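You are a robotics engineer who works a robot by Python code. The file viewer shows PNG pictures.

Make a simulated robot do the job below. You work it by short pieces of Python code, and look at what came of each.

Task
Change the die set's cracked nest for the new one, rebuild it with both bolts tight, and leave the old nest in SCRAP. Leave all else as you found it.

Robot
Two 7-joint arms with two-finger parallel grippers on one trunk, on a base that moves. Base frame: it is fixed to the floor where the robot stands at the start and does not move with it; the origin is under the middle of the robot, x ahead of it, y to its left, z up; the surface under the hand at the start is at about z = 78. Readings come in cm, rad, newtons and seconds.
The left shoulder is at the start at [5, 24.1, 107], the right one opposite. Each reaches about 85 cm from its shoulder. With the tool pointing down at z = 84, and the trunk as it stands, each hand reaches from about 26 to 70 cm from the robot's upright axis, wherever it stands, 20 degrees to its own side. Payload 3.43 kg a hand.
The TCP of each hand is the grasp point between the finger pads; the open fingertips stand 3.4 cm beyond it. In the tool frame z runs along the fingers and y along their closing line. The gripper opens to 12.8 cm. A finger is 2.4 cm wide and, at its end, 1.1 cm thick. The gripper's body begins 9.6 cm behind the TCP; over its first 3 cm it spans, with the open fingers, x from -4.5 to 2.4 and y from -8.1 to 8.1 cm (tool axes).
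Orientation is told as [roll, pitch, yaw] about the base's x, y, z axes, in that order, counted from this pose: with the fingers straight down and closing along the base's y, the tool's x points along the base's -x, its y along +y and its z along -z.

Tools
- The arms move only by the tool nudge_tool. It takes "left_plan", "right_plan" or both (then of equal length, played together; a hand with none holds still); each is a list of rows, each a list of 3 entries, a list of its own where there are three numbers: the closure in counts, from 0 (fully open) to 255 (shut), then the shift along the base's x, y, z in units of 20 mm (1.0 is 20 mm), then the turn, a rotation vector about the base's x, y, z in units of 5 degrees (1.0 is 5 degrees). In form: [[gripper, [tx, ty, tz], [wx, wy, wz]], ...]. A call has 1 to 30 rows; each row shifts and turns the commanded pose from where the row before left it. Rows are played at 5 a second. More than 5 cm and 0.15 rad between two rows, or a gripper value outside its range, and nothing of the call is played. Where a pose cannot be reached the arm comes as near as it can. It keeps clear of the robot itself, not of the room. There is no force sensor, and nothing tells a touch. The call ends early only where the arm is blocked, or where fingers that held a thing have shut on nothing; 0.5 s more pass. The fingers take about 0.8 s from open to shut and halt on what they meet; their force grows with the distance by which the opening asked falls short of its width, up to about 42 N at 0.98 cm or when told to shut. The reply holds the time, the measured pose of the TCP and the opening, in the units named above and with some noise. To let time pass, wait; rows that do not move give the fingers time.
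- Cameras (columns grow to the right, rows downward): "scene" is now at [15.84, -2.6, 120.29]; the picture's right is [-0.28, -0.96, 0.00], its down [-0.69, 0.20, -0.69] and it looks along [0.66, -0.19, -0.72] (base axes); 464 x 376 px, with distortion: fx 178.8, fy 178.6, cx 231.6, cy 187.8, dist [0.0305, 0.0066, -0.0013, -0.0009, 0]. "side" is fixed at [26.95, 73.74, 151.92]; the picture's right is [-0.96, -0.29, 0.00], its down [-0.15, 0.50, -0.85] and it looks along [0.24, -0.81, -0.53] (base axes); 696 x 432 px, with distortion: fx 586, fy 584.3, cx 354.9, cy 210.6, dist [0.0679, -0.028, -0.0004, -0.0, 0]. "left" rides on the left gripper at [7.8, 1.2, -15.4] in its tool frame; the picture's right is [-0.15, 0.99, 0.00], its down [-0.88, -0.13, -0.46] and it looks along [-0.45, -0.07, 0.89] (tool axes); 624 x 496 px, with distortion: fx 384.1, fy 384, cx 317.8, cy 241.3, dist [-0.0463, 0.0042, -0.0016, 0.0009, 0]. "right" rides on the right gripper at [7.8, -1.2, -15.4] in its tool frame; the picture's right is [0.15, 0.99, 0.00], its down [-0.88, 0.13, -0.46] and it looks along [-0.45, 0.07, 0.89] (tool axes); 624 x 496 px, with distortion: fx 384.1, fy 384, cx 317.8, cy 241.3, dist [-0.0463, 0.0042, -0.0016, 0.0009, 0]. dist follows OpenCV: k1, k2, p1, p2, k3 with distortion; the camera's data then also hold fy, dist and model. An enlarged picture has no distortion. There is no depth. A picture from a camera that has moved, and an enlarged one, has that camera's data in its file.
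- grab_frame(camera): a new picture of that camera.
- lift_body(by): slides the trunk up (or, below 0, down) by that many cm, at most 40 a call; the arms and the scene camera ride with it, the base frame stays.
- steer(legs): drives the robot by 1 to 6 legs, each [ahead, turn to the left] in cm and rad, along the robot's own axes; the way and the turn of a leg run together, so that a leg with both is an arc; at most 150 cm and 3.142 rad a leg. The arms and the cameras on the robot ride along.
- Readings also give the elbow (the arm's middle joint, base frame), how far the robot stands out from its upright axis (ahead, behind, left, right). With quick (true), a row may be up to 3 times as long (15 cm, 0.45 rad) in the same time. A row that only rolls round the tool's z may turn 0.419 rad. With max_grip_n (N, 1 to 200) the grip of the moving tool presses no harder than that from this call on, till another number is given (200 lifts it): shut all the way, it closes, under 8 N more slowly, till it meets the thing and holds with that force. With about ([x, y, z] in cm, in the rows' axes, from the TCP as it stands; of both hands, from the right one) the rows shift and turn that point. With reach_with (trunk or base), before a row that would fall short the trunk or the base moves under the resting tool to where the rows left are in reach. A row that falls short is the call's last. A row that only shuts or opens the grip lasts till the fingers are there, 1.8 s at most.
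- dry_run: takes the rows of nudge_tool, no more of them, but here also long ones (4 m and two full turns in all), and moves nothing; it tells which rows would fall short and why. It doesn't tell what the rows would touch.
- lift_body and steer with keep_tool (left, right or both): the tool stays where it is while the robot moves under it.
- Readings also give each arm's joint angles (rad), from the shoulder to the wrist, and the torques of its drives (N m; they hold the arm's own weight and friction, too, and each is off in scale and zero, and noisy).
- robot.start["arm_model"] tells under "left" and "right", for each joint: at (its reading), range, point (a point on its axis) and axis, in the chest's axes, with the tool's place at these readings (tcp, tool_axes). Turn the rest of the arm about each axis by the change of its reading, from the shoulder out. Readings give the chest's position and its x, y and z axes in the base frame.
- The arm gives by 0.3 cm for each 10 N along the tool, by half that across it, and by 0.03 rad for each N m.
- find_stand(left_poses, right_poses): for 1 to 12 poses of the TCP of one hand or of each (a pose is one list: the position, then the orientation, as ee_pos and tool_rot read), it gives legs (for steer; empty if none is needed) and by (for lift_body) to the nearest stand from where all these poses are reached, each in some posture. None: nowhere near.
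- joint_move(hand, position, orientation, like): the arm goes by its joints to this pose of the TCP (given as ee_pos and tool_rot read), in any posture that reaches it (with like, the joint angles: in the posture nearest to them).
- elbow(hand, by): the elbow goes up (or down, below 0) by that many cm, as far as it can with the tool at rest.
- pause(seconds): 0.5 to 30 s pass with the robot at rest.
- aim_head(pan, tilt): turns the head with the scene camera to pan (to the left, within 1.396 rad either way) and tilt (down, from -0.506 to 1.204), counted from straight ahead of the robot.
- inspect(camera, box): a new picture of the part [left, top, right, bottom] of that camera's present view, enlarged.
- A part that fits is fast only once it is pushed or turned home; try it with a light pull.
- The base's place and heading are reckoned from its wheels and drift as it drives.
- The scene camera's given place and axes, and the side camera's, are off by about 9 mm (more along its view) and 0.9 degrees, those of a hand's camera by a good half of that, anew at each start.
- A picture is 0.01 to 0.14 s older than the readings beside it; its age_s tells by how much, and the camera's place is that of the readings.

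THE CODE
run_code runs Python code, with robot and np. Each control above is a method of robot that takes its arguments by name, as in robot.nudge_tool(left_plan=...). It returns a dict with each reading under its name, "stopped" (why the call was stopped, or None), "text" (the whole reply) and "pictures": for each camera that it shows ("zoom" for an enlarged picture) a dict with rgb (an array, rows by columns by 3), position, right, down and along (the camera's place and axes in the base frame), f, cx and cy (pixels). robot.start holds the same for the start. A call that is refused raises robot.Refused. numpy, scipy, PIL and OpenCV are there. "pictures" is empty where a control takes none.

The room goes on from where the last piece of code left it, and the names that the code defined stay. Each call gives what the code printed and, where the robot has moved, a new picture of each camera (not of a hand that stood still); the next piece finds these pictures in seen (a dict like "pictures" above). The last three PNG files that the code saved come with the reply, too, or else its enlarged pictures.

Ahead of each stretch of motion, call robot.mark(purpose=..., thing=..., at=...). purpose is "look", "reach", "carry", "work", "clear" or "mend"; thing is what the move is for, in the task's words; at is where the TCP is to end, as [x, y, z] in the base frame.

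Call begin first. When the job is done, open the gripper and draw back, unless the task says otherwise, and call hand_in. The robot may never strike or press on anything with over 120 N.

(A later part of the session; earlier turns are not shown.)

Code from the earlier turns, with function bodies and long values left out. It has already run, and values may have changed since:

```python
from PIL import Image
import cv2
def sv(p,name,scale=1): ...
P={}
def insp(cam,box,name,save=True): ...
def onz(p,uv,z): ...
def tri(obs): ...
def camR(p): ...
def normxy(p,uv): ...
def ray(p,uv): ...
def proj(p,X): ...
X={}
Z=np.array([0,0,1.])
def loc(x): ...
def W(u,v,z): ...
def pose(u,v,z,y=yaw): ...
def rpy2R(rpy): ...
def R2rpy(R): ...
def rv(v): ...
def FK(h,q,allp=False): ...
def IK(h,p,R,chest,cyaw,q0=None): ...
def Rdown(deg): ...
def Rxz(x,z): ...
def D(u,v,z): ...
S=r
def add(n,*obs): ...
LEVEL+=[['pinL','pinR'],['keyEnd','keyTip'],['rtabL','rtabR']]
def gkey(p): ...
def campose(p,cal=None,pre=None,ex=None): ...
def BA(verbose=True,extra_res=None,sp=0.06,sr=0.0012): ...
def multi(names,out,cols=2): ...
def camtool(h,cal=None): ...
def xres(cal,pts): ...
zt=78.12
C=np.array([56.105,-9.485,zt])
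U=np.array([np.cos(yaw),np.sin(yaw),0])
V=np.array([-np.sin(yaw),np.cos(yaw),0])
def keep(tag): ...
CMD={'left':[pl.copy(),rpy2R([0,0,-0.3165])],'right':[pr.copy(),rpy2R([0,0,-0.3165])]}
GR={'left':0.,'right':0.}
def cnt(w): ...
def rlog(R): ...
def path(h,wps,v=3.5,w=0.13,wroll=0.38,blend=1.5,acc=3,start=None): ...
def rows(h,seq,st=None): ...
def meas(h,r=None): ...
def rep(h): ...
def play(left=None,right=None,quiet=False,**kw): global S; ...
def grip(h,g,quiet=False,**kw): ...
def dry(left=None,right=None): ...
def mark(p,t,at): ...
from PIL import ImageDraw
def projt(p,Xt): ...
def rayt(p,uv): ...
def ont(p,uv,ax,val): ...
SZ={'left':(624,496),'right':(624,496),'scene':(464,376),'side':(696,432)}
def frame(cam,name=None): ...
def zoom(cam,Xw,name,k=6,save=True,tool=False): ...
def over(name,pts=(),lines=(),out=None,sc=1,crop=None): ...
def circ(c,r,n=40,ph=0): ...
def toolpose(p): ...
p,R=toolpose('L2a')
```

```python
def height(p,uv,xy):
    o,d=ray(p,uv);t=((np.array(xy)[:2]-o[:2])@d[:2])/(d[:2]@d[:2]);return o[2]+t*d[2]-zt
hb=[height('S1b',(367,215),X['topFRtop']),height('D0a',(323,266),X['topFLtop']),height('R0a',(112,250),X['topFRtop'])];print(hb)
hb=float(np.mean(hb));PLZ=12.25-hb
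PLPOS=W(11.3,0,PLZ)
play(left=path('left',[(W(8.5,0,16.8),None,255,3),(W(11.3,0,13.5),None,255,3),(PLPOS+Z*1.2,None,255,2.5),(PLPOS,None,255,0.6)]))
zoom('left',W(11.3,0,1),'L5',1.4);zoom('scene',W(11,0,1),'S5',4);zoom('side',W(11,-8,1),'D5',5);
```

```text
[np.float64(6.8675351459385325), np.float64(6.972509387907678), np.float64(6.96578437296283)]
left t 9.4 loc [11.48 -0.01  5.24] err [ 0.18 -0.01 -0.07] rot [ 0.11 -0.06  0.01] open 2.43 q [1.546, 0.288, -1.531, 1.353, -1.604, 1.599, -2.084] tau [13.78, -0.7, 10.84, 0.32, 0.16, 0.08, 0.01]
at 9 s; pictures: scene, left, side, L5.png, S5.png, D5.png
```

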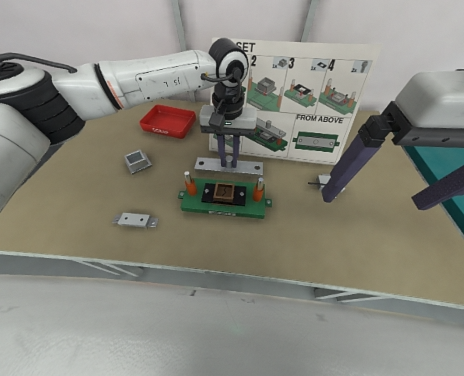

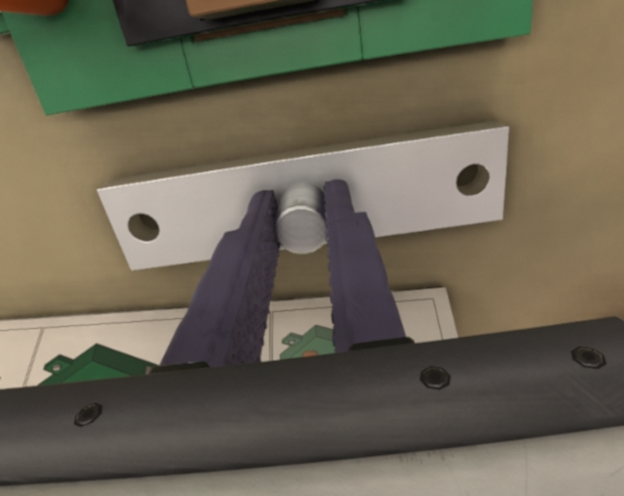

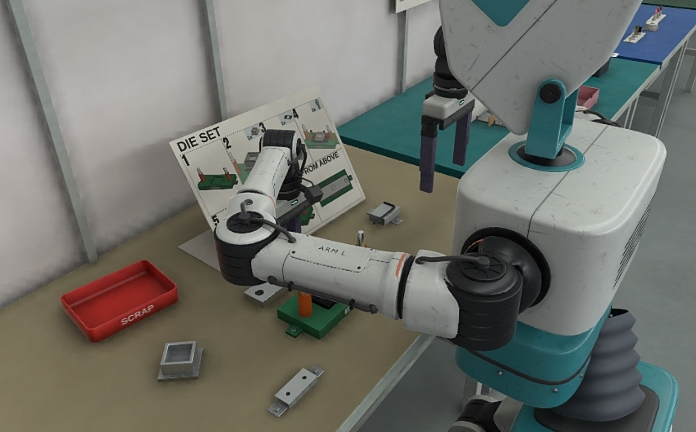

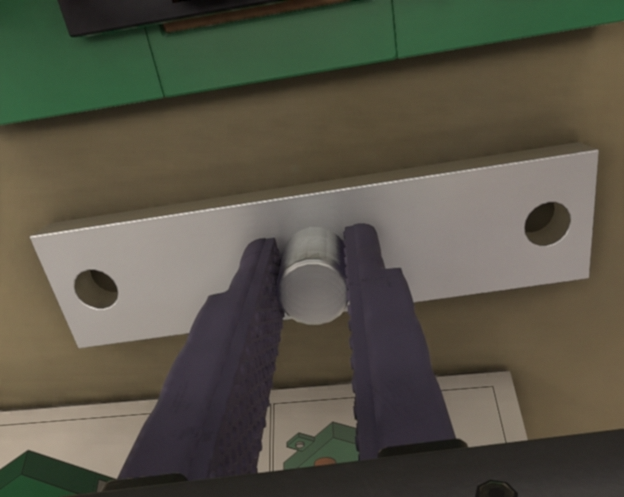

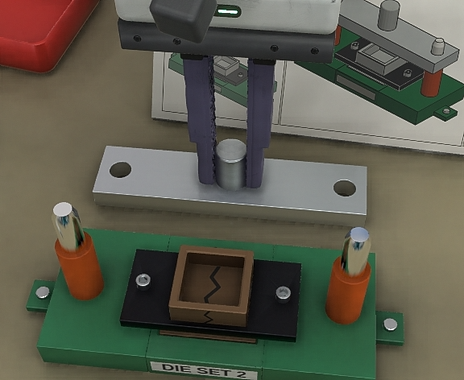

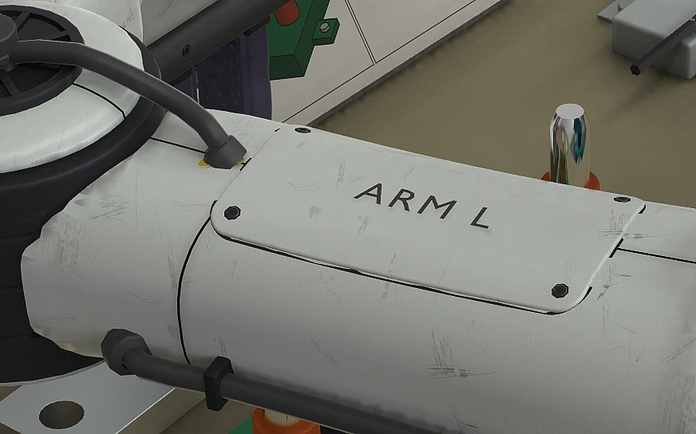

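```python
sTL=tri([('st_side',(169,142)),('st_scene',(205.5,67.5))]);sTR=tri([('st_side',(317,84)),('v1_scene',(381,43))]);print(loc(sTL[0]),sTL[1],loc(sTR[0]),sTR[1])
kz=X['keyEnd'][2]
k1=onz(P['R1a'],(160,244.5),kz);k2=onz(P['R1a'],(564,299.5),kz);k3=onz(P['R1a'],(111.5,285),kz);k4=onz(P['R1a'],(106,365),kz)
ka=(k2-k1)/np.linalg.norm(k2-k1);ks=np.cross(ka,Z);K0=k1+ka*(((k3+k4)/2-k1)@ka)
KL=(X['keyEnd']-K0)@ka;KS=(X['keyTip']-K0)@ks
print('key corner',loc(K0),'a',ka@U,ka@V,'s',ks@U,'L',KL,'S',KS,'block left face',(onz(P['R1a'],(409,197),zt)-K0)@ka)
KR0=np.stack([ks,ka,Z],1)   # key frame: s,a,n
def box_pts(lo,hi,st=1.0):
    g=[np.linspace(l,h,max(2,int(np.ceil((h-l)/st))+1)) for l,h in zip(lo,hi)]
    G=np.stack(np.meshgrid(*g,indexing='ij'),-1).reshape(-1,3)
    return G[np.any(np.isclose(G,lo)|np.isclose(G,hi),1)]
def hand_pts(h,g):
    o=12.8*(1-g/255)/2;s=1 if h=='left' else -1
    f=[box_pts([-1.2,o,-.1],[1.2,o+1.1,3.4],.6),box_pts([-1.2,o,-9.6],[1.2,o+1.8,-.1])]
    f=np.concatenate(f);f=np.r_[f,f*[1,-1,1]]
    b=np.concatenate([box_pts([-4.5,-8.1,-15],[2.4,8.1,-9.6],1.5),box_pts([-4.2,-4.2,-28],[4.2,4.2,-15],2),box_pts([5.5,s*1.3-2.5,-21],[11.5,s*1.3+2.5,-13.8],1.5)])
    return f,b
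def L3(x): d=np.atleast_2d(x)-C;return np.c_[d@U,d@V,d[:,2]]
def dbox(q,lo,hi):
    d=np.maximum(np.array(lo)-q,q-np.array(hi));return np.linalg.norm(np.maximum(d,0),axis=1)+np.minimum(d.max(1),0)
def dcyl(q,c,r,h):
    d=np.c_[np.hypot(q[:,0]-c[0],q[:,1]-c[1])-r,q[:,2]-h];return np.linalg.norm(np.maximum(d,0),axis=1)+np.minimum(d.max(1),0)
sA=np.array([18.6,7.8,.3]);sB=np.array([16.1,-33.9,.3]);sN=np.cross(sB-sA,L3(sTL[0])[0]-sA);sN/=np.linalg.norm(sN);sN*=-np.sign(sN[0])
ENV={'table':lambda q:q[:,2],'base':lambda q:dbox(q,[-5,-11,-1],[5,11,2.05]),
'pins':lambda q:np.min([dcyl(q,(0,s*8.73),r,h) for s in(1,-1) for r,h in((.8,10.3),(1.2,7))],0),
'nest':lambda q:dbox(q,[-2.45,-2.45,0],[2.45,2.45,4.8]),
'plate':lambda q:np.minimum(dbox(q,[8.9,-10.4,-1],[13.9,10.4,1.45]),dcyl(q,(11.4,0),1.25,4.7)),
'rest':lambda q:dbox(q,[5.8,-33,-1],[10.3,-26.5,1.95]),
'sheet':lambda q:np.maximum((q-sA)@sN,np.maximum(q[:,1]-8,-35-q[:,1]))}
from scipy.spatial import cKDTree
def check(left=None,right=None):
    sq={h:list(s) if s else [(CMD[h][0],CMD[h][1],GR[h])] for h,s in(('left',left),('right',right))}
    n=max(len(s) for s in sq.values());m={}
    for i in range(n):
        A={}
        for h,s in sq.items():
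            p,R,g=s[min(i,len(s)-1)];f,b=hand_pts(h,g)
            A[h]=np.r_[f,b]@R.T+p
            if (left if h=='left' else right):
              for nm,pt in(('f',f),('b',b)):
                q=L3(pt@R.T+p)
                for e,fn in ENV.items():
                    d=fn(q).min();k=h[0]+nm+'-'+e
                    if d<m.get(k,(3,))[0]: m[k]=(round(float(d),2),i)
        d=cKDTree(A['left']).query(A['right'])[0].min()
        if d<m.get('hands',(99,))[0]: m['hands']=(round(float(d),2),i)
    print('clear',n,m)
th,ps=np.radians(30),np.radians(20)
dk=np.array([np.sin(th),0,-np.cos(th)]);tk=np.cos(ps)*dk-np.sin(ps)*np.array([0,1,0]);xk=-(np.cos(ps)*np.array([0,1,0])+np.sin(ps)*dk)
GLk=(np.array([0,KL-1.45,0])-tk*(3.4-0.65),Rxz(xk,tk))   # left tool in key frame
KPp,KPR=K0+KR0@GLk[0],KR0@GLk[1]
lp=path('left',[(PLPOS+Z*5,None,None,2.5),(W(8,-8,14),rv(0.35*rlog(KPR@Rdown(0).T))@Rdown(0),cnt(3)),(KPp-KPR[:,2]*4.5,KPR,cnt(1.5)),(KPp-KPR[:,2]*1.6,KPR,cnt(1.5),1.5)],start=(PLPOS,Rdown(0),cnt(4)))
RW=(W(-3,-41,19),Rdown(-200))
rp=path('right',[(W(-5,-39,20),Rdown(-60),cnt(5)),(RW[0],Rdown(-130),cnt(2.5))],w=0.14)
check(lp,rp);dry(lp,rp)
check([(KPp,KPR,cnt(1.5))],[rp[-1]])
def keyR(gam): a=-Rdown(gam)[:,0];return np.stack([-Z,a,np.cross(-Z,a)],1)
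ch=np.array(S['chest position'])
print(IK('left',KPp,KPR,ch,-.3165,S['left_joint angles']))
for gam in(-180,-200,-220):
    HK=W(3,-20,15);HR=keyR(gam)
    print(gam,IK('left',HK+HR@GLk[0],HR@GLk[1],ch,-.3165,S['left_joint angles']),np.degrees(np.linalg.norm(rlog(HR@KR0.T))),IK('right',HK+Z*2,Rdown(gam),ch,-.3165))
```

```text
[33.53  6.84 26.3 ] [0.08, 0.08] [ 30.2  -33.85  26.73] [0.07, 0.07]
key corner [  6.39 -32.24   2.17] a 0.005662435834850255 0.9999839682817 s 0.9999839682817 L 9.146666074507237 S 3.3384254896731984 block left face 5.713826800918881
clear 18 {'lf-table': (1.67, 17), 'lf-plate': (0.75, 0), 'hands': (6.41, 13), 'lf-rest': (1.66, 17)}
18 rows: every row is in reach
clear 1 {'lf-table': (0.36, 0), 'lf-rest': (0.61, 0), 'hands': (7.73, 0)}
(array([ 1.5 , -0.06, -1.67,  1.62, -2.22,  1.2 ,  0.14]), 0.0)
-180 (array([ 2.17,  0.29, -2.09,  2.34, -2.86,  0.55, -3.  ]), 0.87) 120.18748931275329 (array([ 1.59,  0.59, -1.21,  1.8 , -1.47,  1.93,  1.23]), 0.0)
-200 (array([ 1.14,  0.59, -1.16,  2.16, -1.7 ,  0.81,  1.28]), 0.0) 109.3691453822316 (array([ 1.59,  0.59, -1.21,  1.8 , -1.47,  1.93,  1.58]), 0.0)
-220 (array([ 1.13,  0.52, -1.07,  1.81, -1.16,  1.1 ,  0.58]), 0.0) 100.41520674532592 (array([ 1.59,  0.59, -1.21,  1.8 , -1.47,  1.93,  1.93]), 0.0)
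at 9 s; pictures: scene, side
```

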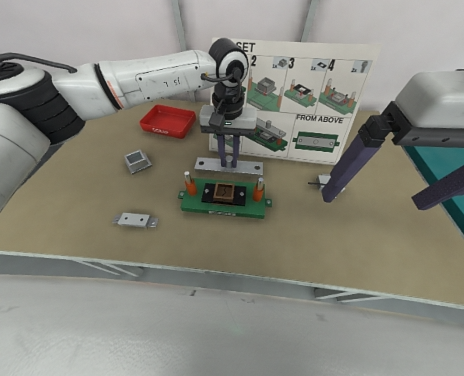

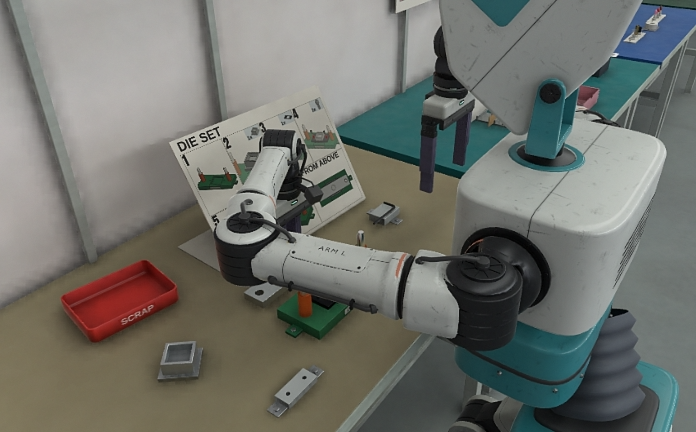

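```python
mark('clear','top plate',PLPOS)
grip('left',cnt(4))
zoom('left',W(11.3,0,1),'L6',1.4,False)
mark('reach','hex key',KPp)
play(lp,rp)
zoom('left',K0+ka*7,'L7',4);zoom('scene',K0+ka*7,'S7',6);zoom('side',K0+ka*7,'D7',6)
def keyline(K,KR): return np.array([K+KR@q for q in([0,KL,0],[0,0,0],[KS,0,0])])
def padlines(p,R,o): return [np.array([p+R@[x,s*o/2,z] for x,z in((1.18,0),(1.18,3.4),(-1.18,3.4),(-1.18,0))]) for s in(1,-1)]
for n in('L7','S7','D7'): over(n,[],[proj(n,keyline(K0,KR0))]+[proj(n,l) for l in padlines(*toolpose('L7'),S['left_opening'])])
```

```text
left t 10.1 loc [11.31 -0.    5.36] err [ 0.01 -0.    0.05] rot [ 0.11 -0.06  0.01] open 4.02 q [1.546, 0.288, -1.531, 1.356, -1.602, 1.599, -2.082] tau [12.37, 0.09, 9.12, 0.5, 0.01, -0.01, 0.0]
left t 14.2 loc [  4.55 -22.97   5.84] err [0.15 0.07 0.13] rot [-0.15 -0.09 -0.07] open 1.75 q [1.456, -0.031, -1.588, 1.674, -2.246, 1.281, 0.112] tau [10.11, -0.54, 10.2, 0.93, -0.4, -0.24, 0.0]
right t 14.2 loc [ -2.96 -41.06  18.85] err [ 0.04 -0.06 -0.15] rot [0.03 0.12 0.12] open 2.57 q [1.836, 1.281, -1.412, 1.997, -1.318, 1.911, -0.103] tau [8.62, -1.73, 6.7, -0.7, 0.03, 0.0, -0.06]
at 14 s; pictures: scene, right, left, side, L7.png, S7.png, D7.png
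```

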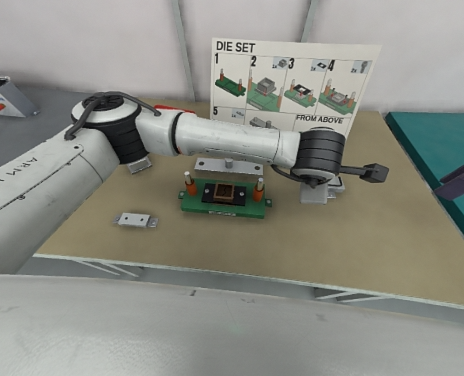

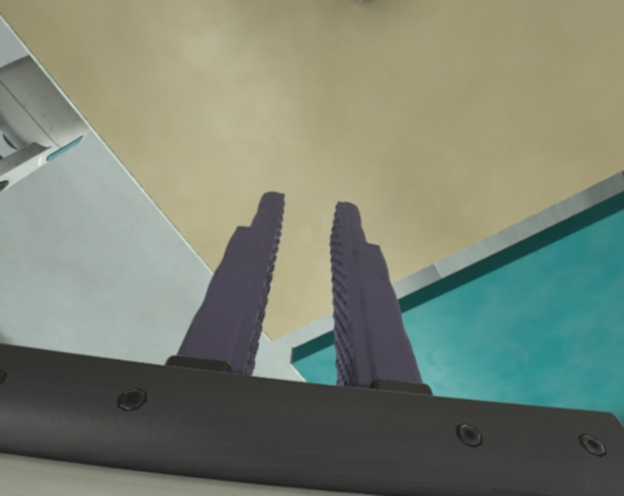

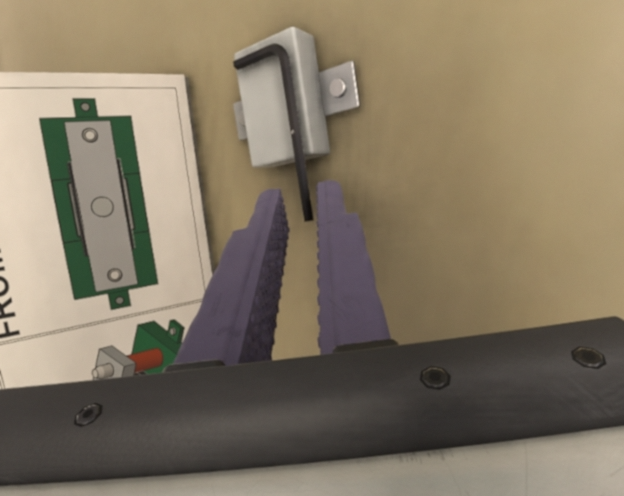

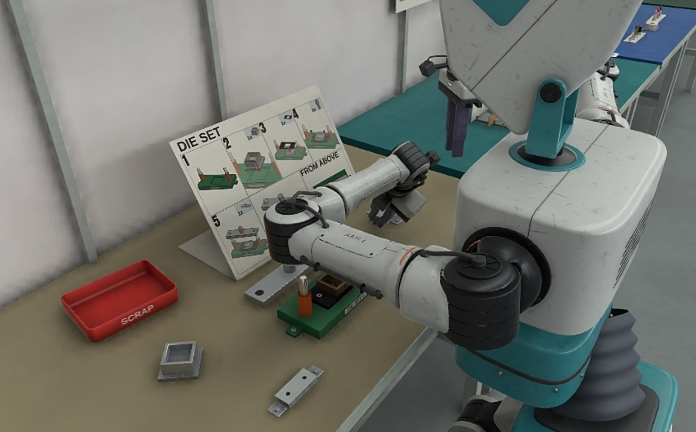

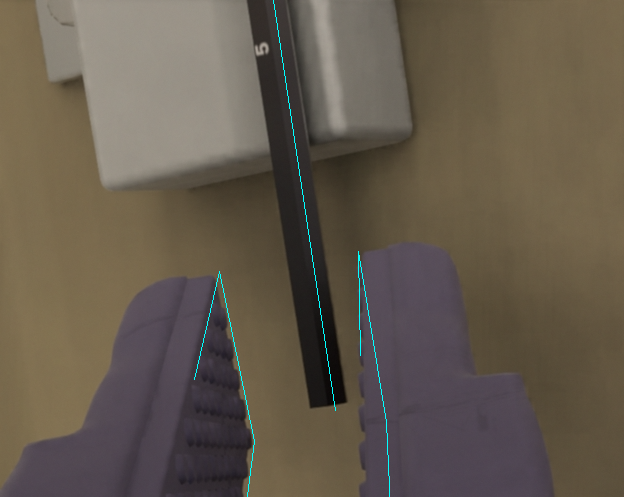

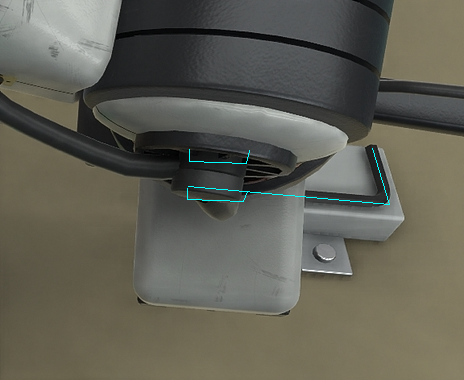

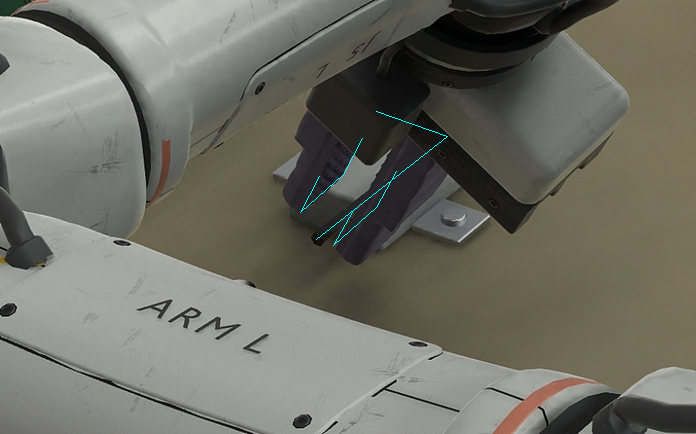

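```python
insp('left',[215,20,371,144],'L7b');
```

```text
at 14 s; pictures: L7b.png
```

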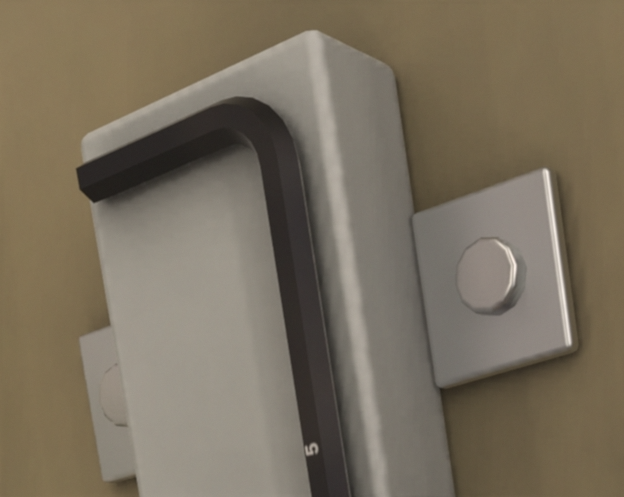

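```python
add('key5',('L7',(262,48.5)),('L7b',(311,449)));add('keyEnd',('L7',(328.5,403.5)));add('keyTip',('L7b',(86,184)))
add('rscrew',('L7b',(486,276.5)));add('rtabL',('L7b',(569,347)));add('rtabR',('L7b',(547,168)))
BA(['pinL','pinR','baseFLbot','key5','keyEnd','keyTip'],xres,sp=0.08,sr=0.002)
p,R=toolpose('L7');print(loc(p),loc(CMD['left'][0]),np.degrees(rlog(R@CMD['left'][1].T)))
kz=X['keyEnd'][2]
k1=onz(P['R1a'],(160,244.5),kz);k2=onz(P['R1a'],(564,299.5),kz);k3=onz(P['R1a'],(111.5,285),kz);k4=onz(P['R1a'],(106,365),kz)
ka=(k2-k1)/np.linalg.norm(k2-k1);ks=np.cross(ka,Z);K0=k1+ka*(((k3+k4)/2-k1)@ka)
KL=(X['keyEnd']-K0)@ka;KS=(X['keyTip']-K0)@ks;KR0=np.stack([ks,ka,Z],1)
print(loc(K0),KL,KS,'grip point in tool',R.T@(K0+ka*(KL-1.45)-p),R.T@ka)
```

```text
cost 76.9 pre [0.036 0.022 0.003]
scene [-0.61 -0.27 -2.26] [-0.34 -0.05 -0.14] sd [0.11 0.12 0.09] [0.14 0.13 0.11]
side [ 0.38 -0.15 -0.14] [ 0.06 -0.23 -0.03] sd [0.22 0.2  0.26] [0.1  0.11 0.1 ]
left [0.62 0.22 0.9 ] [0.09 0.32 0.45] sd [0.05 0.05 0.03] [0.14 0.12 0.09]
right [ 0.51 -0.39  0.61] [ 0.04 -0.04 -0.21] sd [0.05 0.05 0.03] [0.15 0.14 0.08]
  big baseFRtop L0a [-2.   1.8]
  big keyTip D1a [-3.  -0.8]
  big rtabR D1a [-0.9  2.4]
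baseFLbot [54.91  2.44 78.1 ] [-4.92 10.93 -0.02] [0.06 0.06 0.08]
pinR [ 53.36 -17.78  88.37] [ 0.03 -8.74 10.25] [0.04 0.05 0.06]
pinL [58.91 -1.21 88.37] [ 0.03  8.74 10.25] [0.05 0.05 0.06]
keyEnd [ 54.9  -33.49  80.27] [  6.48 -23.14   2.15] [0.06 0.07 0.08]
keyTip [ 55.14 -43.25  80.28] [  9.8  -32.32   2.16] [0.07 0.09 0.08]
key5 [ 53.38 -37.93  80.57] [  6.45 -27.84   2.45] [0.06 0.08 0.08]
[  4.44 -22.76   5.91] [  4.4  -23.04   5.71] [-0.034 -0.048 -0.15 ]
[  6.43 -32.29   2.15] 9.152320064068268 3.3736949803833105 grip point in tool [0.235 0.106 4.643] [-0.939  0.002 -0.343]
at 14 s; pictures: none, as the robot has not moved
```

```python
KPp=CMD['left'][0]+KPR@[0.2,0.1,1.85]
mark('reach','hex key',KPp)
play(left=path('left',[(KPp,None,cnt(1.35),0.8)]))
grip('left',255)
zoom('left',K0+ka*6.5,'L8',4);zoom('left',K0+ka*1.5+ks*1,'L8b',4);zoom('side',K0+ka*7,'D8',6)
for n in('L8','L8b','D8'): over(n,[],[proj(n,keyline(K0,KR0))])
```

```text
left t 15.4 loc [  5.18 -23.96   4.34] err [ 0.04 -0.09  0.12] rot [ 0.03 -0.06 -0.15] open 1.46 q [1.431, -0.059, -1.611, 1.614, -2.267, 1.248, 0.098] tau [9.96, -0.72, 10.01, 0.94, -0.4, -0.33, -0.02]
left t 16.2 loc [  5.19 -23.96   4.34] err [ 0.05 -0.09  0.12] rot [-0.07  0.01 -0.11] open 0.38 q [1.431, -0.058, -1.611, 1.614, -2.269, 1.248, 0.099] tau [10.1, -0.75, 9.62, 1.04, -0.35, -0.26, 0.0]
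at 16 s; pictures: scene, left, side, L8.png, L8b.png, D8.png
```

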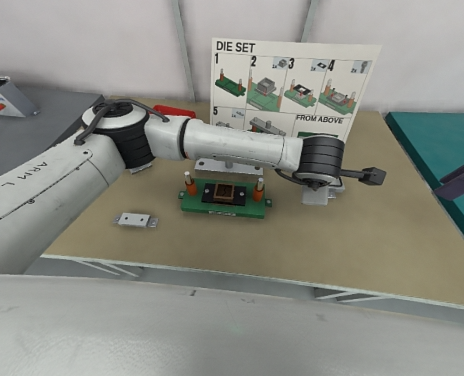

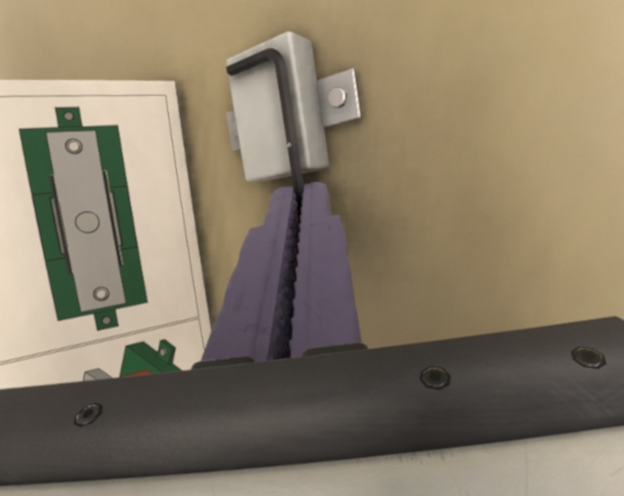

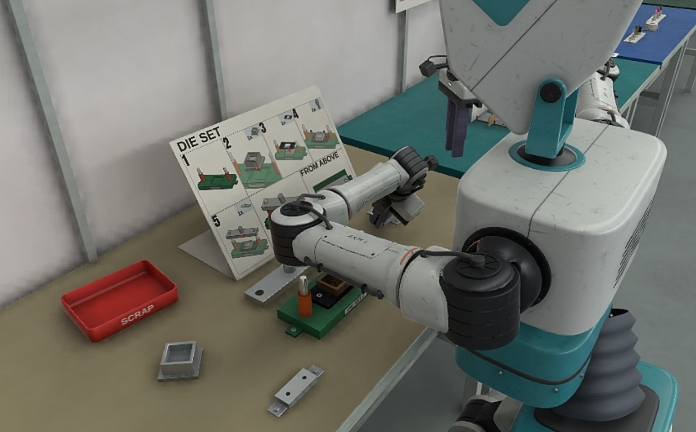

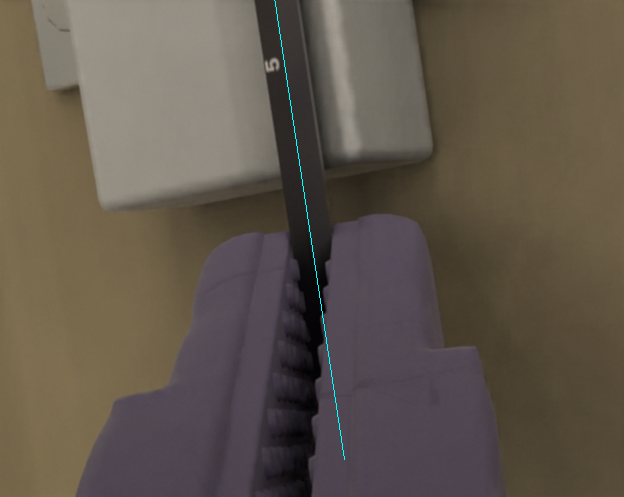

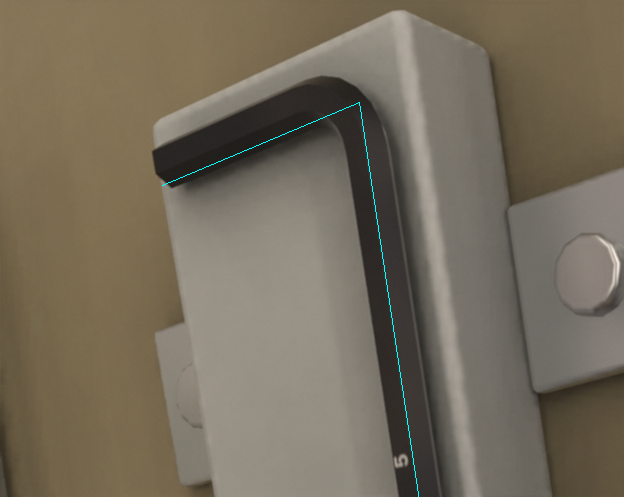

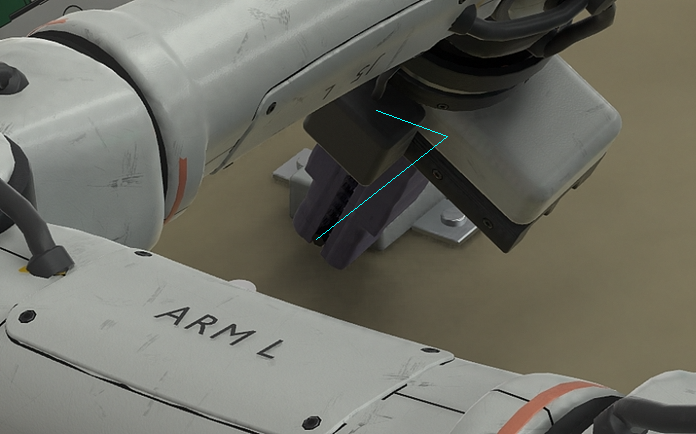

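```python
add('rscrew',('L8b',(586.5,274.5)))
p,R=toolpose('L8');print(loc(p),loc(CMD['left'][0]))
KEYPICK=(CMD['left'][0].copy(),CMD['left'][1].copy())
GLk=(KR0.T@(p-K0),KR0.T@R)
GRk=(np.array([-1.9,0.78,0]),Rxz([0,-1,0],[1,0,0]))
HK=W(3,-21,13.5);HR=keyR(-212)
hp,hR=HK+HR@GLk[0],HR@GLk[1]
lp=path('left',[(KPp+Z*1.5,None,None,1.0),(KPp+Z*5,rv(0.15*rlog(hR@KPR.T))@KPR,None),(hp,hR,None)])
gp,gR=HK+HR@GRk[0],HR@GRk[1]
rp=path('right',[(W(0,-38,20),Rdown(-200),cnt(2.5)),(gp+Z*3.0,gR,cnt(2.0),2.0)],w=0.11)
check(lp,rp);dry(lp,rp);check([lp[-1]],[(gp,gR,cnt(2))])
```

```text
[  5.12 -23.79   4.43] [  5.14 -23.87   4.22]
clear 22 {'lf-table': (0.9, 0), 'lf-rest': (0.34, 0), 'hands': (4.09, 4)}
22 rows: every row is in reach
clear 1 {'hands': (4.24, 0)}
at 16 s; pictures: scene, side
```

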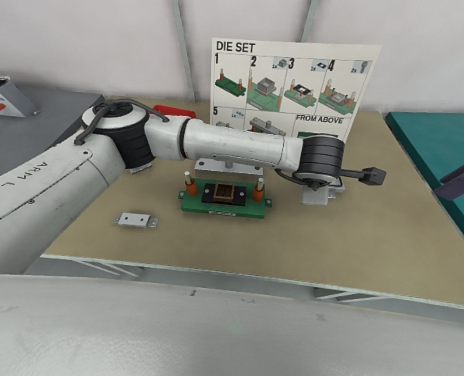

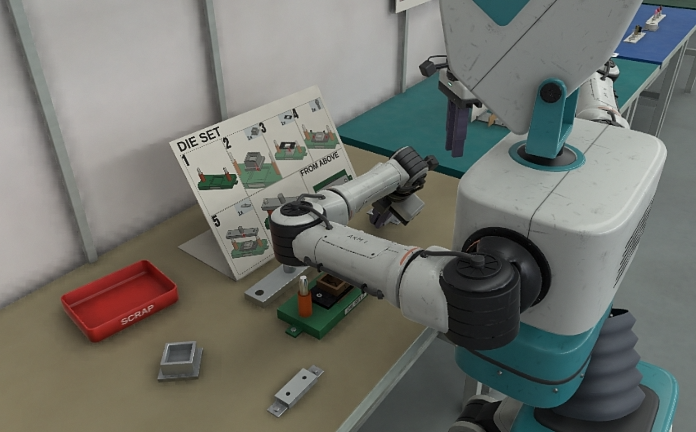

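```python
rp=path('right',[(W(-1,-40.5,19.5),Rdown(-200),cnt(2.5)),(gp+Z*3.0,gR,cnt(2.0),2.0)],w=0.11)
check(lp,rp);print(len(lp),len(rp))
mark('carry','hex key',hp)
play(lp,rp)
zoom('right',HK,'R9',3);zoom('left',HK+HR@[1,2,0],'L9',2.5);zoom('scene',HK+HR@[0,2,0],'S9',6);zoom('side',HK+HR@[0,2,0],'D9',6)
for n in('D9','R9','L9','S9'): over(n,[],[proj(n,keyline(HK,HR))])
```

```text
clear 23 {'lf-table': (0.9, 0), 'lf-rest': (0.34, 0), 'hands': (4.27, 22)}
17 23
left t 21.3 loc [ -3.02 -14.46  15.01] err [-0.02  0.1   0.15] rot [ 0.22  0.01 -0.09] open 0.38 q [0.969, 0.471, -0.944, 1.944, -1.461, 1.077, 0.827] tau [9.15, -0.3, 8.68, 2.23, 0.32, -0.79, -0.04]
right t 21.3 loc [  2.34 -20.38  18.31] err [-0.    0.21 -0.09] rot [-0.08 -0.02  0.41] open 1.95 q [1.857, 0.648, -1.51, 1.813, -1.29, 1.744, 1.756] tau [12.74, -0.26, 7.45, -1.59, -0.03, -0.02, -0.08]
at 21 s; pictures: scene, right, left, side, R9.png, L9.png, S9.png
```

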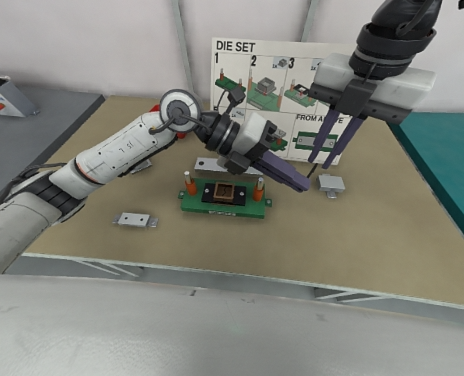

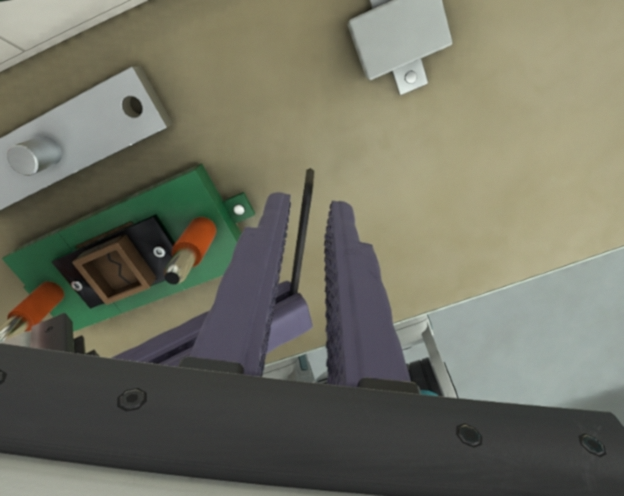

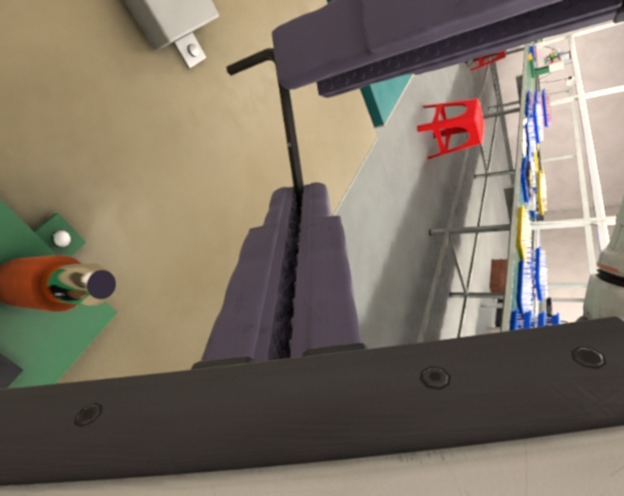

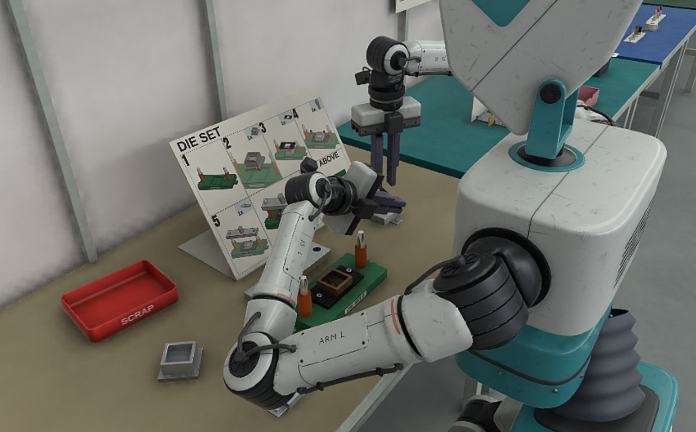

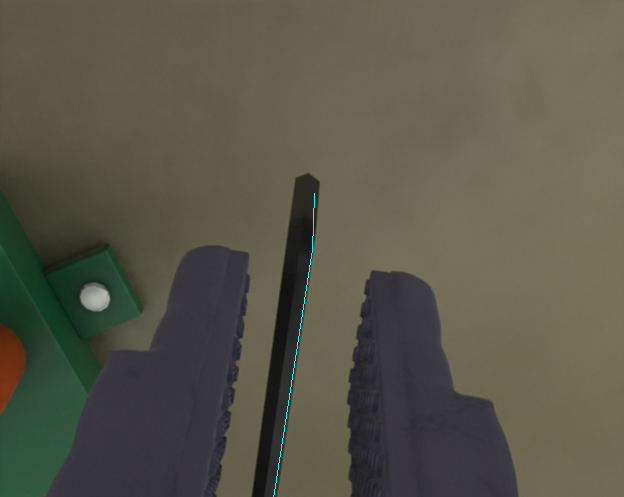

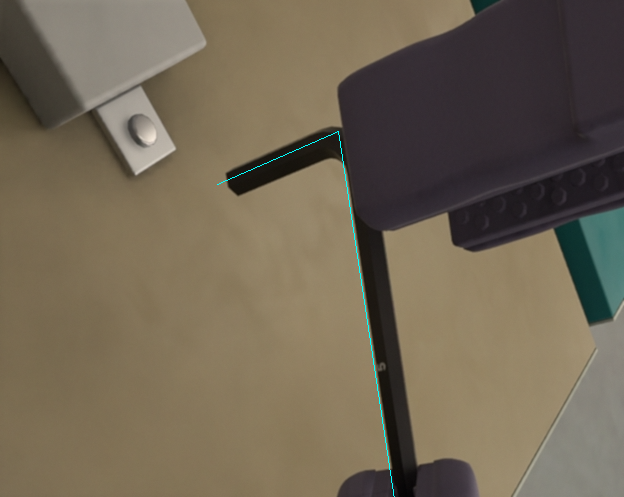

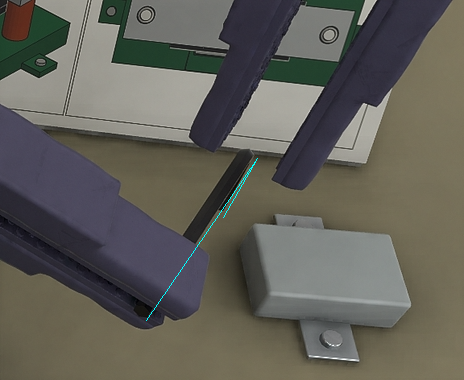

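```python
keep('v9')
zoom('right',W(0,-7,5),'R9b',5,False);zoom('right',W(0,3.5,3),'R9c',6,False);zoom('right',X['rscrew'],'R9d',6,False);zoom('left',W(0,-10,6),'L9b',5,False)
multi(['R9b','R9c','R9d','L9b'],'a.png')
zoom('side',W(0,0,3.5),'D9b',7);over('D9',[],[proj('D9',keyline(HK,HR))])
```

```text
at 21 s; pictures: a.png, D9b.png, D9.png
```

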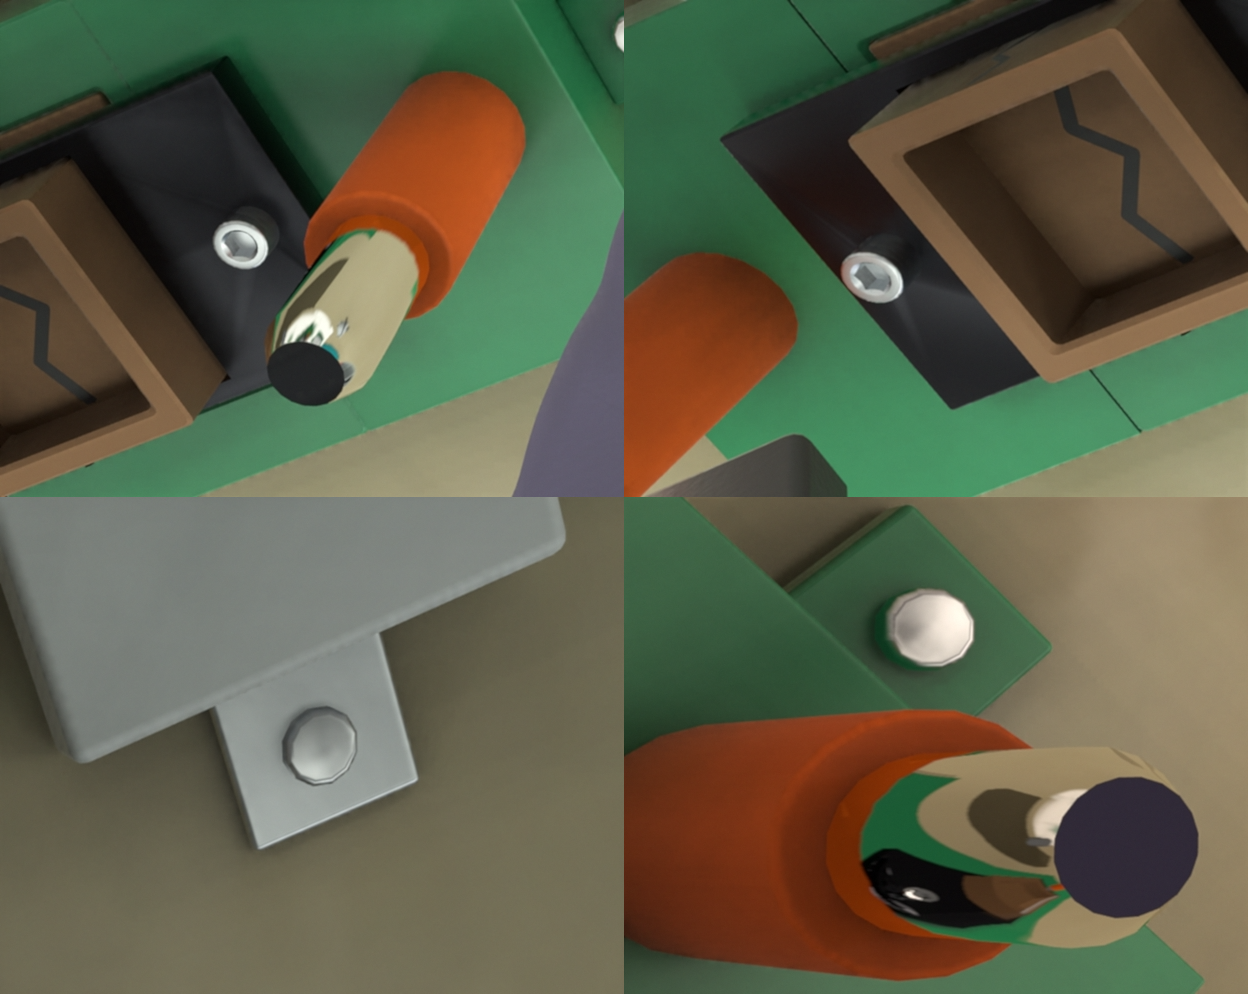

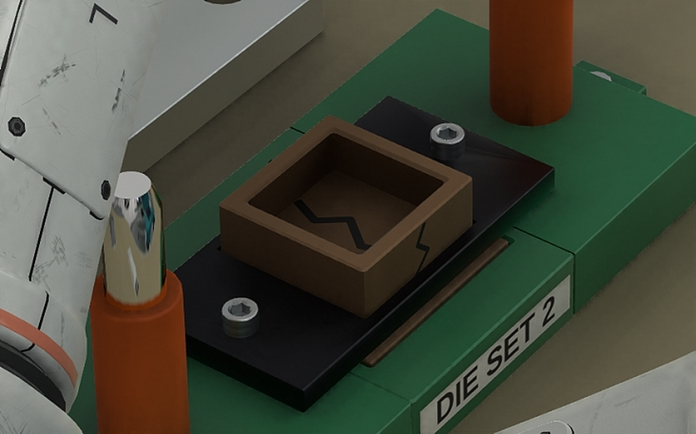

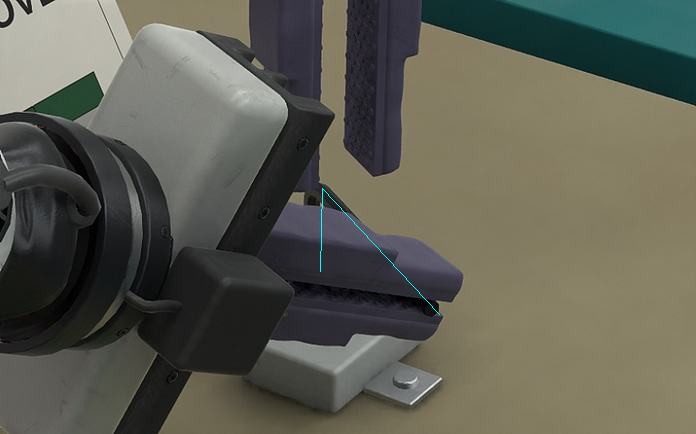

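```python
add('boltR',('R9b',(241.3,244.7)),('D9b',(447.3,134.3)));add('boltL',('R9c',(248.5,277.5)),('D9b',(239.5,309.8)))
add('pinR',('R9b',(305.5,374)),('L9b',(502,350)),('D5',(569.5,111)));add('pinL',('D9b',(130.5,185)))
add('tabR',('L9b',(306.5,130.5)),('R9',(94.5,297)))
add('rscrew',('R9d',(319,250)),('L9',(144.5,130.5)),('S9',(331.5,337)));add('rtabL',('R9d',(258,351)));add('rtabR',('R9d',(417,282)))
add('clFL',('D9b',(303,391)),('R9c',(328,408)));add('clFR',('D9b',(554,167)));add('clBR',('D9b',(387,96)),('R9b',(214,71)));add('clBL',('R9c',(96,140)))
add('clFR',('R1b',(214,143)),('L1a',(326,157)));add('clFL',('R1b',(574,197)))
add('onFL',('D9b',(362,274)),('R9c',(426,383)));add('onBL',('D9b',(218,206)),('R9c',(223,141)));add('onBR',('D9b',(328,115)),('R9c',(492,27)));add('onFR',('D9b',(473,178)),('R9b',(193,422)))
LEVEL+=[['clFL','clFR','clBR'],['onFL','onBL','onBR','onFR']]
BA(['pinL','pinR','baseFLbot','boltL','boltR','clFL','clFR','clBR','onFL','onBL','onBR','onFR','holeL','holeR'],xres,sp=0.08,sr=0.002)
p,R=toolpose('R9');pL,RL=toolpose('L9');print('R',loc(p),loc(CMD['right'][0]),np.degrees(rlog(R@CMD['right'][1].T)));print('L',loc(pL),loc(CMD['left'][0]),np.degrees(rlog(RL@CMD['left'][1].T)))
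KRw=RL@GLk[1].T;Kw=pL-KRw@GLk[0]
print('corner in right tool',R.T@(Kw-p),'s',R.T@KRw[:,0],'a',R.T@KRw[:,1])
def rect(name,c,half=0.8,N=400):
    g=np.linspace(half,-half,N);uu,vv=np.meshgrid(g,g,indexing='ij')
    q=proj(name,np.array(c)+uu.reshape(-1,1)*U+vv.reshape(-1,1)*V).reshape(N,N,2).astype(np.float32)
    return cv2.remap(P[name]['rgb'],q[...,0],q[...,1],cv2.INTER_CUBIC)
Image.fromarray(np.vstack([np.hstack([rect('D9b',X['boltL']),rect('D9b',X['boltR'])]),np.hstack([rect('R9c',X['boltL']),rect('R9b',X['boltR'])])])).save('a.png')
for n in('R9','L9'): over(n,[],[proj(n,keyline(Kw,KRw))])
```

```text
cost 101.4 pre [0.056 0.004 0.002]
scene [-0.61 -0.25 -2.27] [-0.37  0.04 -0.1 ] sd [0.1  0.11 0.08] [0.13 0.11 0.1 ]
side [ 0.3  -0.09  0.04] [ 0.1  -0.17 -0.  ] sd [0.18 0.17 0.23] [0.08 0.09 0.09]
left [0.64 0.22 0.89] [0.09 0.26 0.47] sd [0.04 0.04 0.03] [0.1  0.09 0.08]
right [ 0.54 -0.34  0.6 ] [ 0.16 -0.11 -0.24] sd [0.04 0.04 0.03] [0.12 0.1  0.07]
  big baseFRtop L0a [-2.1  1.7]
  big nTa D0c [-0.4 -2.5]
  big keyTip D1a [-2.9 -0.9]
  big rtabR D1a [-0.6  2.5]
  big clFR D9b [-2.7  1. ]
boltL [57.62 -5.09 81.6 ] [0.04 4.65 3.48] [0.05 0.05 0.06]
boltR [ 54.62 -13.98  81.6 ] [ 0.02 -4.73  3.48] [0.04 0.04 0.06]
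baseFLbot [54.89  2.37 78.12] [-4.92 10.86 -0.  ] [0.05 0.06 0.07]
holeR [53.99 12.18 79.2 ] [-8.89 19.87  1.08] [0.06 0.07 0.06]
holeL [55.26 15.96 79.2 ] [-8.89 23.86  1.08] [0.07 0.08 0.07]
pinR [ 53.32 -17.83  88.39] [ 0.01 -8.8  10.27] [0.03 0.04 0.05]
pinL [58.88 -1.27 88.39] [ 0.02  8.67 10.27] [0.05 0.05 0.05]
clFL [55.23 -3.14 81.01] [-2.84  5.74  2.89] [0.05 0.06 0.06]
clFR [ 51.6  -14.06  81.  ] [-2.81 -5.77  2.88] [0.04 0.04 0.06]
clBR [ 57.03 -15.96  81.  ] [ 2.93 -5.85  2.88] [0.04 0.05 0.06]
onFL [54.57 -6.39 82.55] [-2.44  2.45  4.43] [0.04 0.05 0.06]
onBL [59.25 -7.95 82.55] [2.49 2.45 4.43] [0.05 0.05 0.06]
onBR [ 57.68 -12.67  82.54] [ 2.5  -2.52  4.42] [0.04 0.05 0.06]
onFR [ 53.   -11.05  82.56] [-2.44 -2.47  4.44] [0.04 0.05 0.06]
R [  2.25 -20.39  18.36] [  2.34 -20.59  18.4 ] [-0.196  0.095  0.276]
L [ -3.   -14.36  14.98] [ -3.   -14.56  14.86] [ 0.138 -0.293  0.036]
corner in right tool [ 0.854 -0.081  4.741] s [-0.    -0.009  1.   ] a [-1.    -0.004 -0.   ]
at 21 s; pictures: a.png, R9.png, L9.png
```

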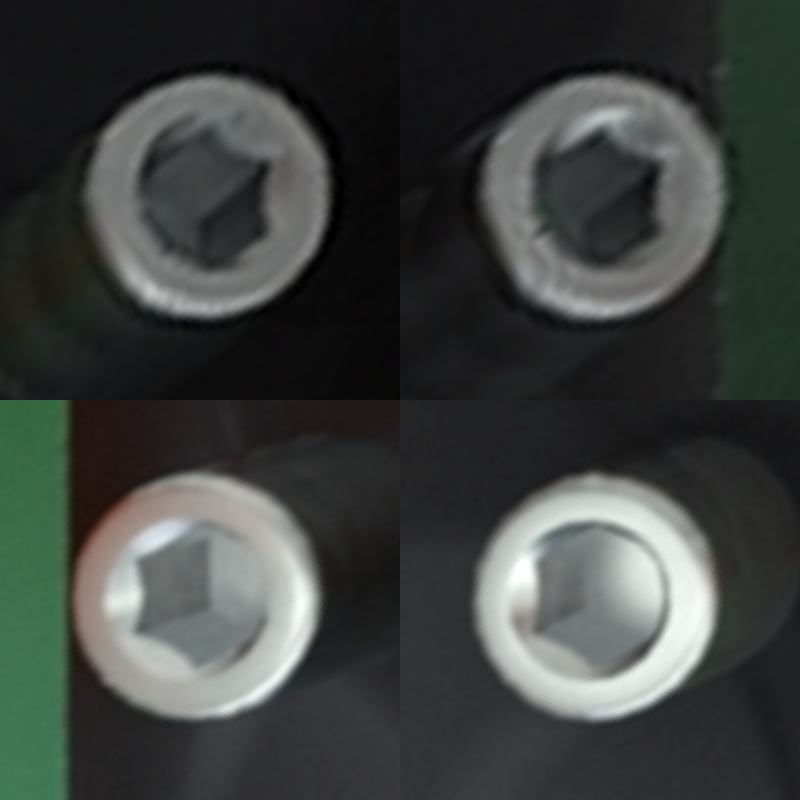

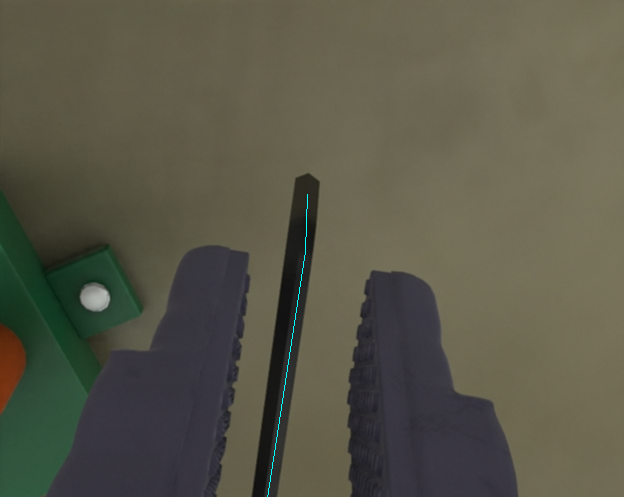

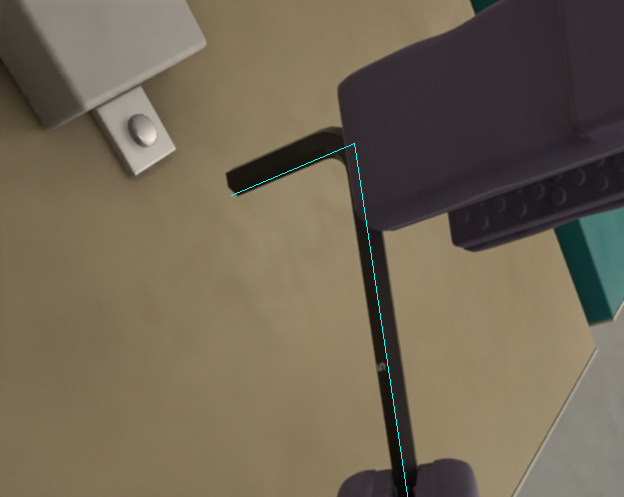

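```python
gp=CMD['right'][0]+gR@[0.22,-0.08,2.92]
mark('reach','hex key',gp)
play(right=path('right',[(gp,None,cnt(1.4),1.2)]))
zoom('right',HK,'R10',4);zoom('left',HK+HR@[1,2,0],'L10',2.5)
p,R=toolpose('R10');print(R.T@(Kw-p))
over('R10',[],[projt('R10',[[-5,0,1.82],[.78,0,1.82],[.78,0,5.2]])])
```

```text
right t 22.5 loc [  2.69 -20.67  15.29] err [ 0.12 -0.04 -0.19] rot [-0.26  0.23 -0.11] open 1.52 q [1.805, 0.663, -1.538, 1.838, -1.344, 1.696, 1.759] tau [13.5, -0.66, 7.5, -1.45, 0.0, 0.17, -0.09]
[ 0.584 -0.056  1.746]
at 22 s; pictures: scene, right, side, L10.png, R10.png
```

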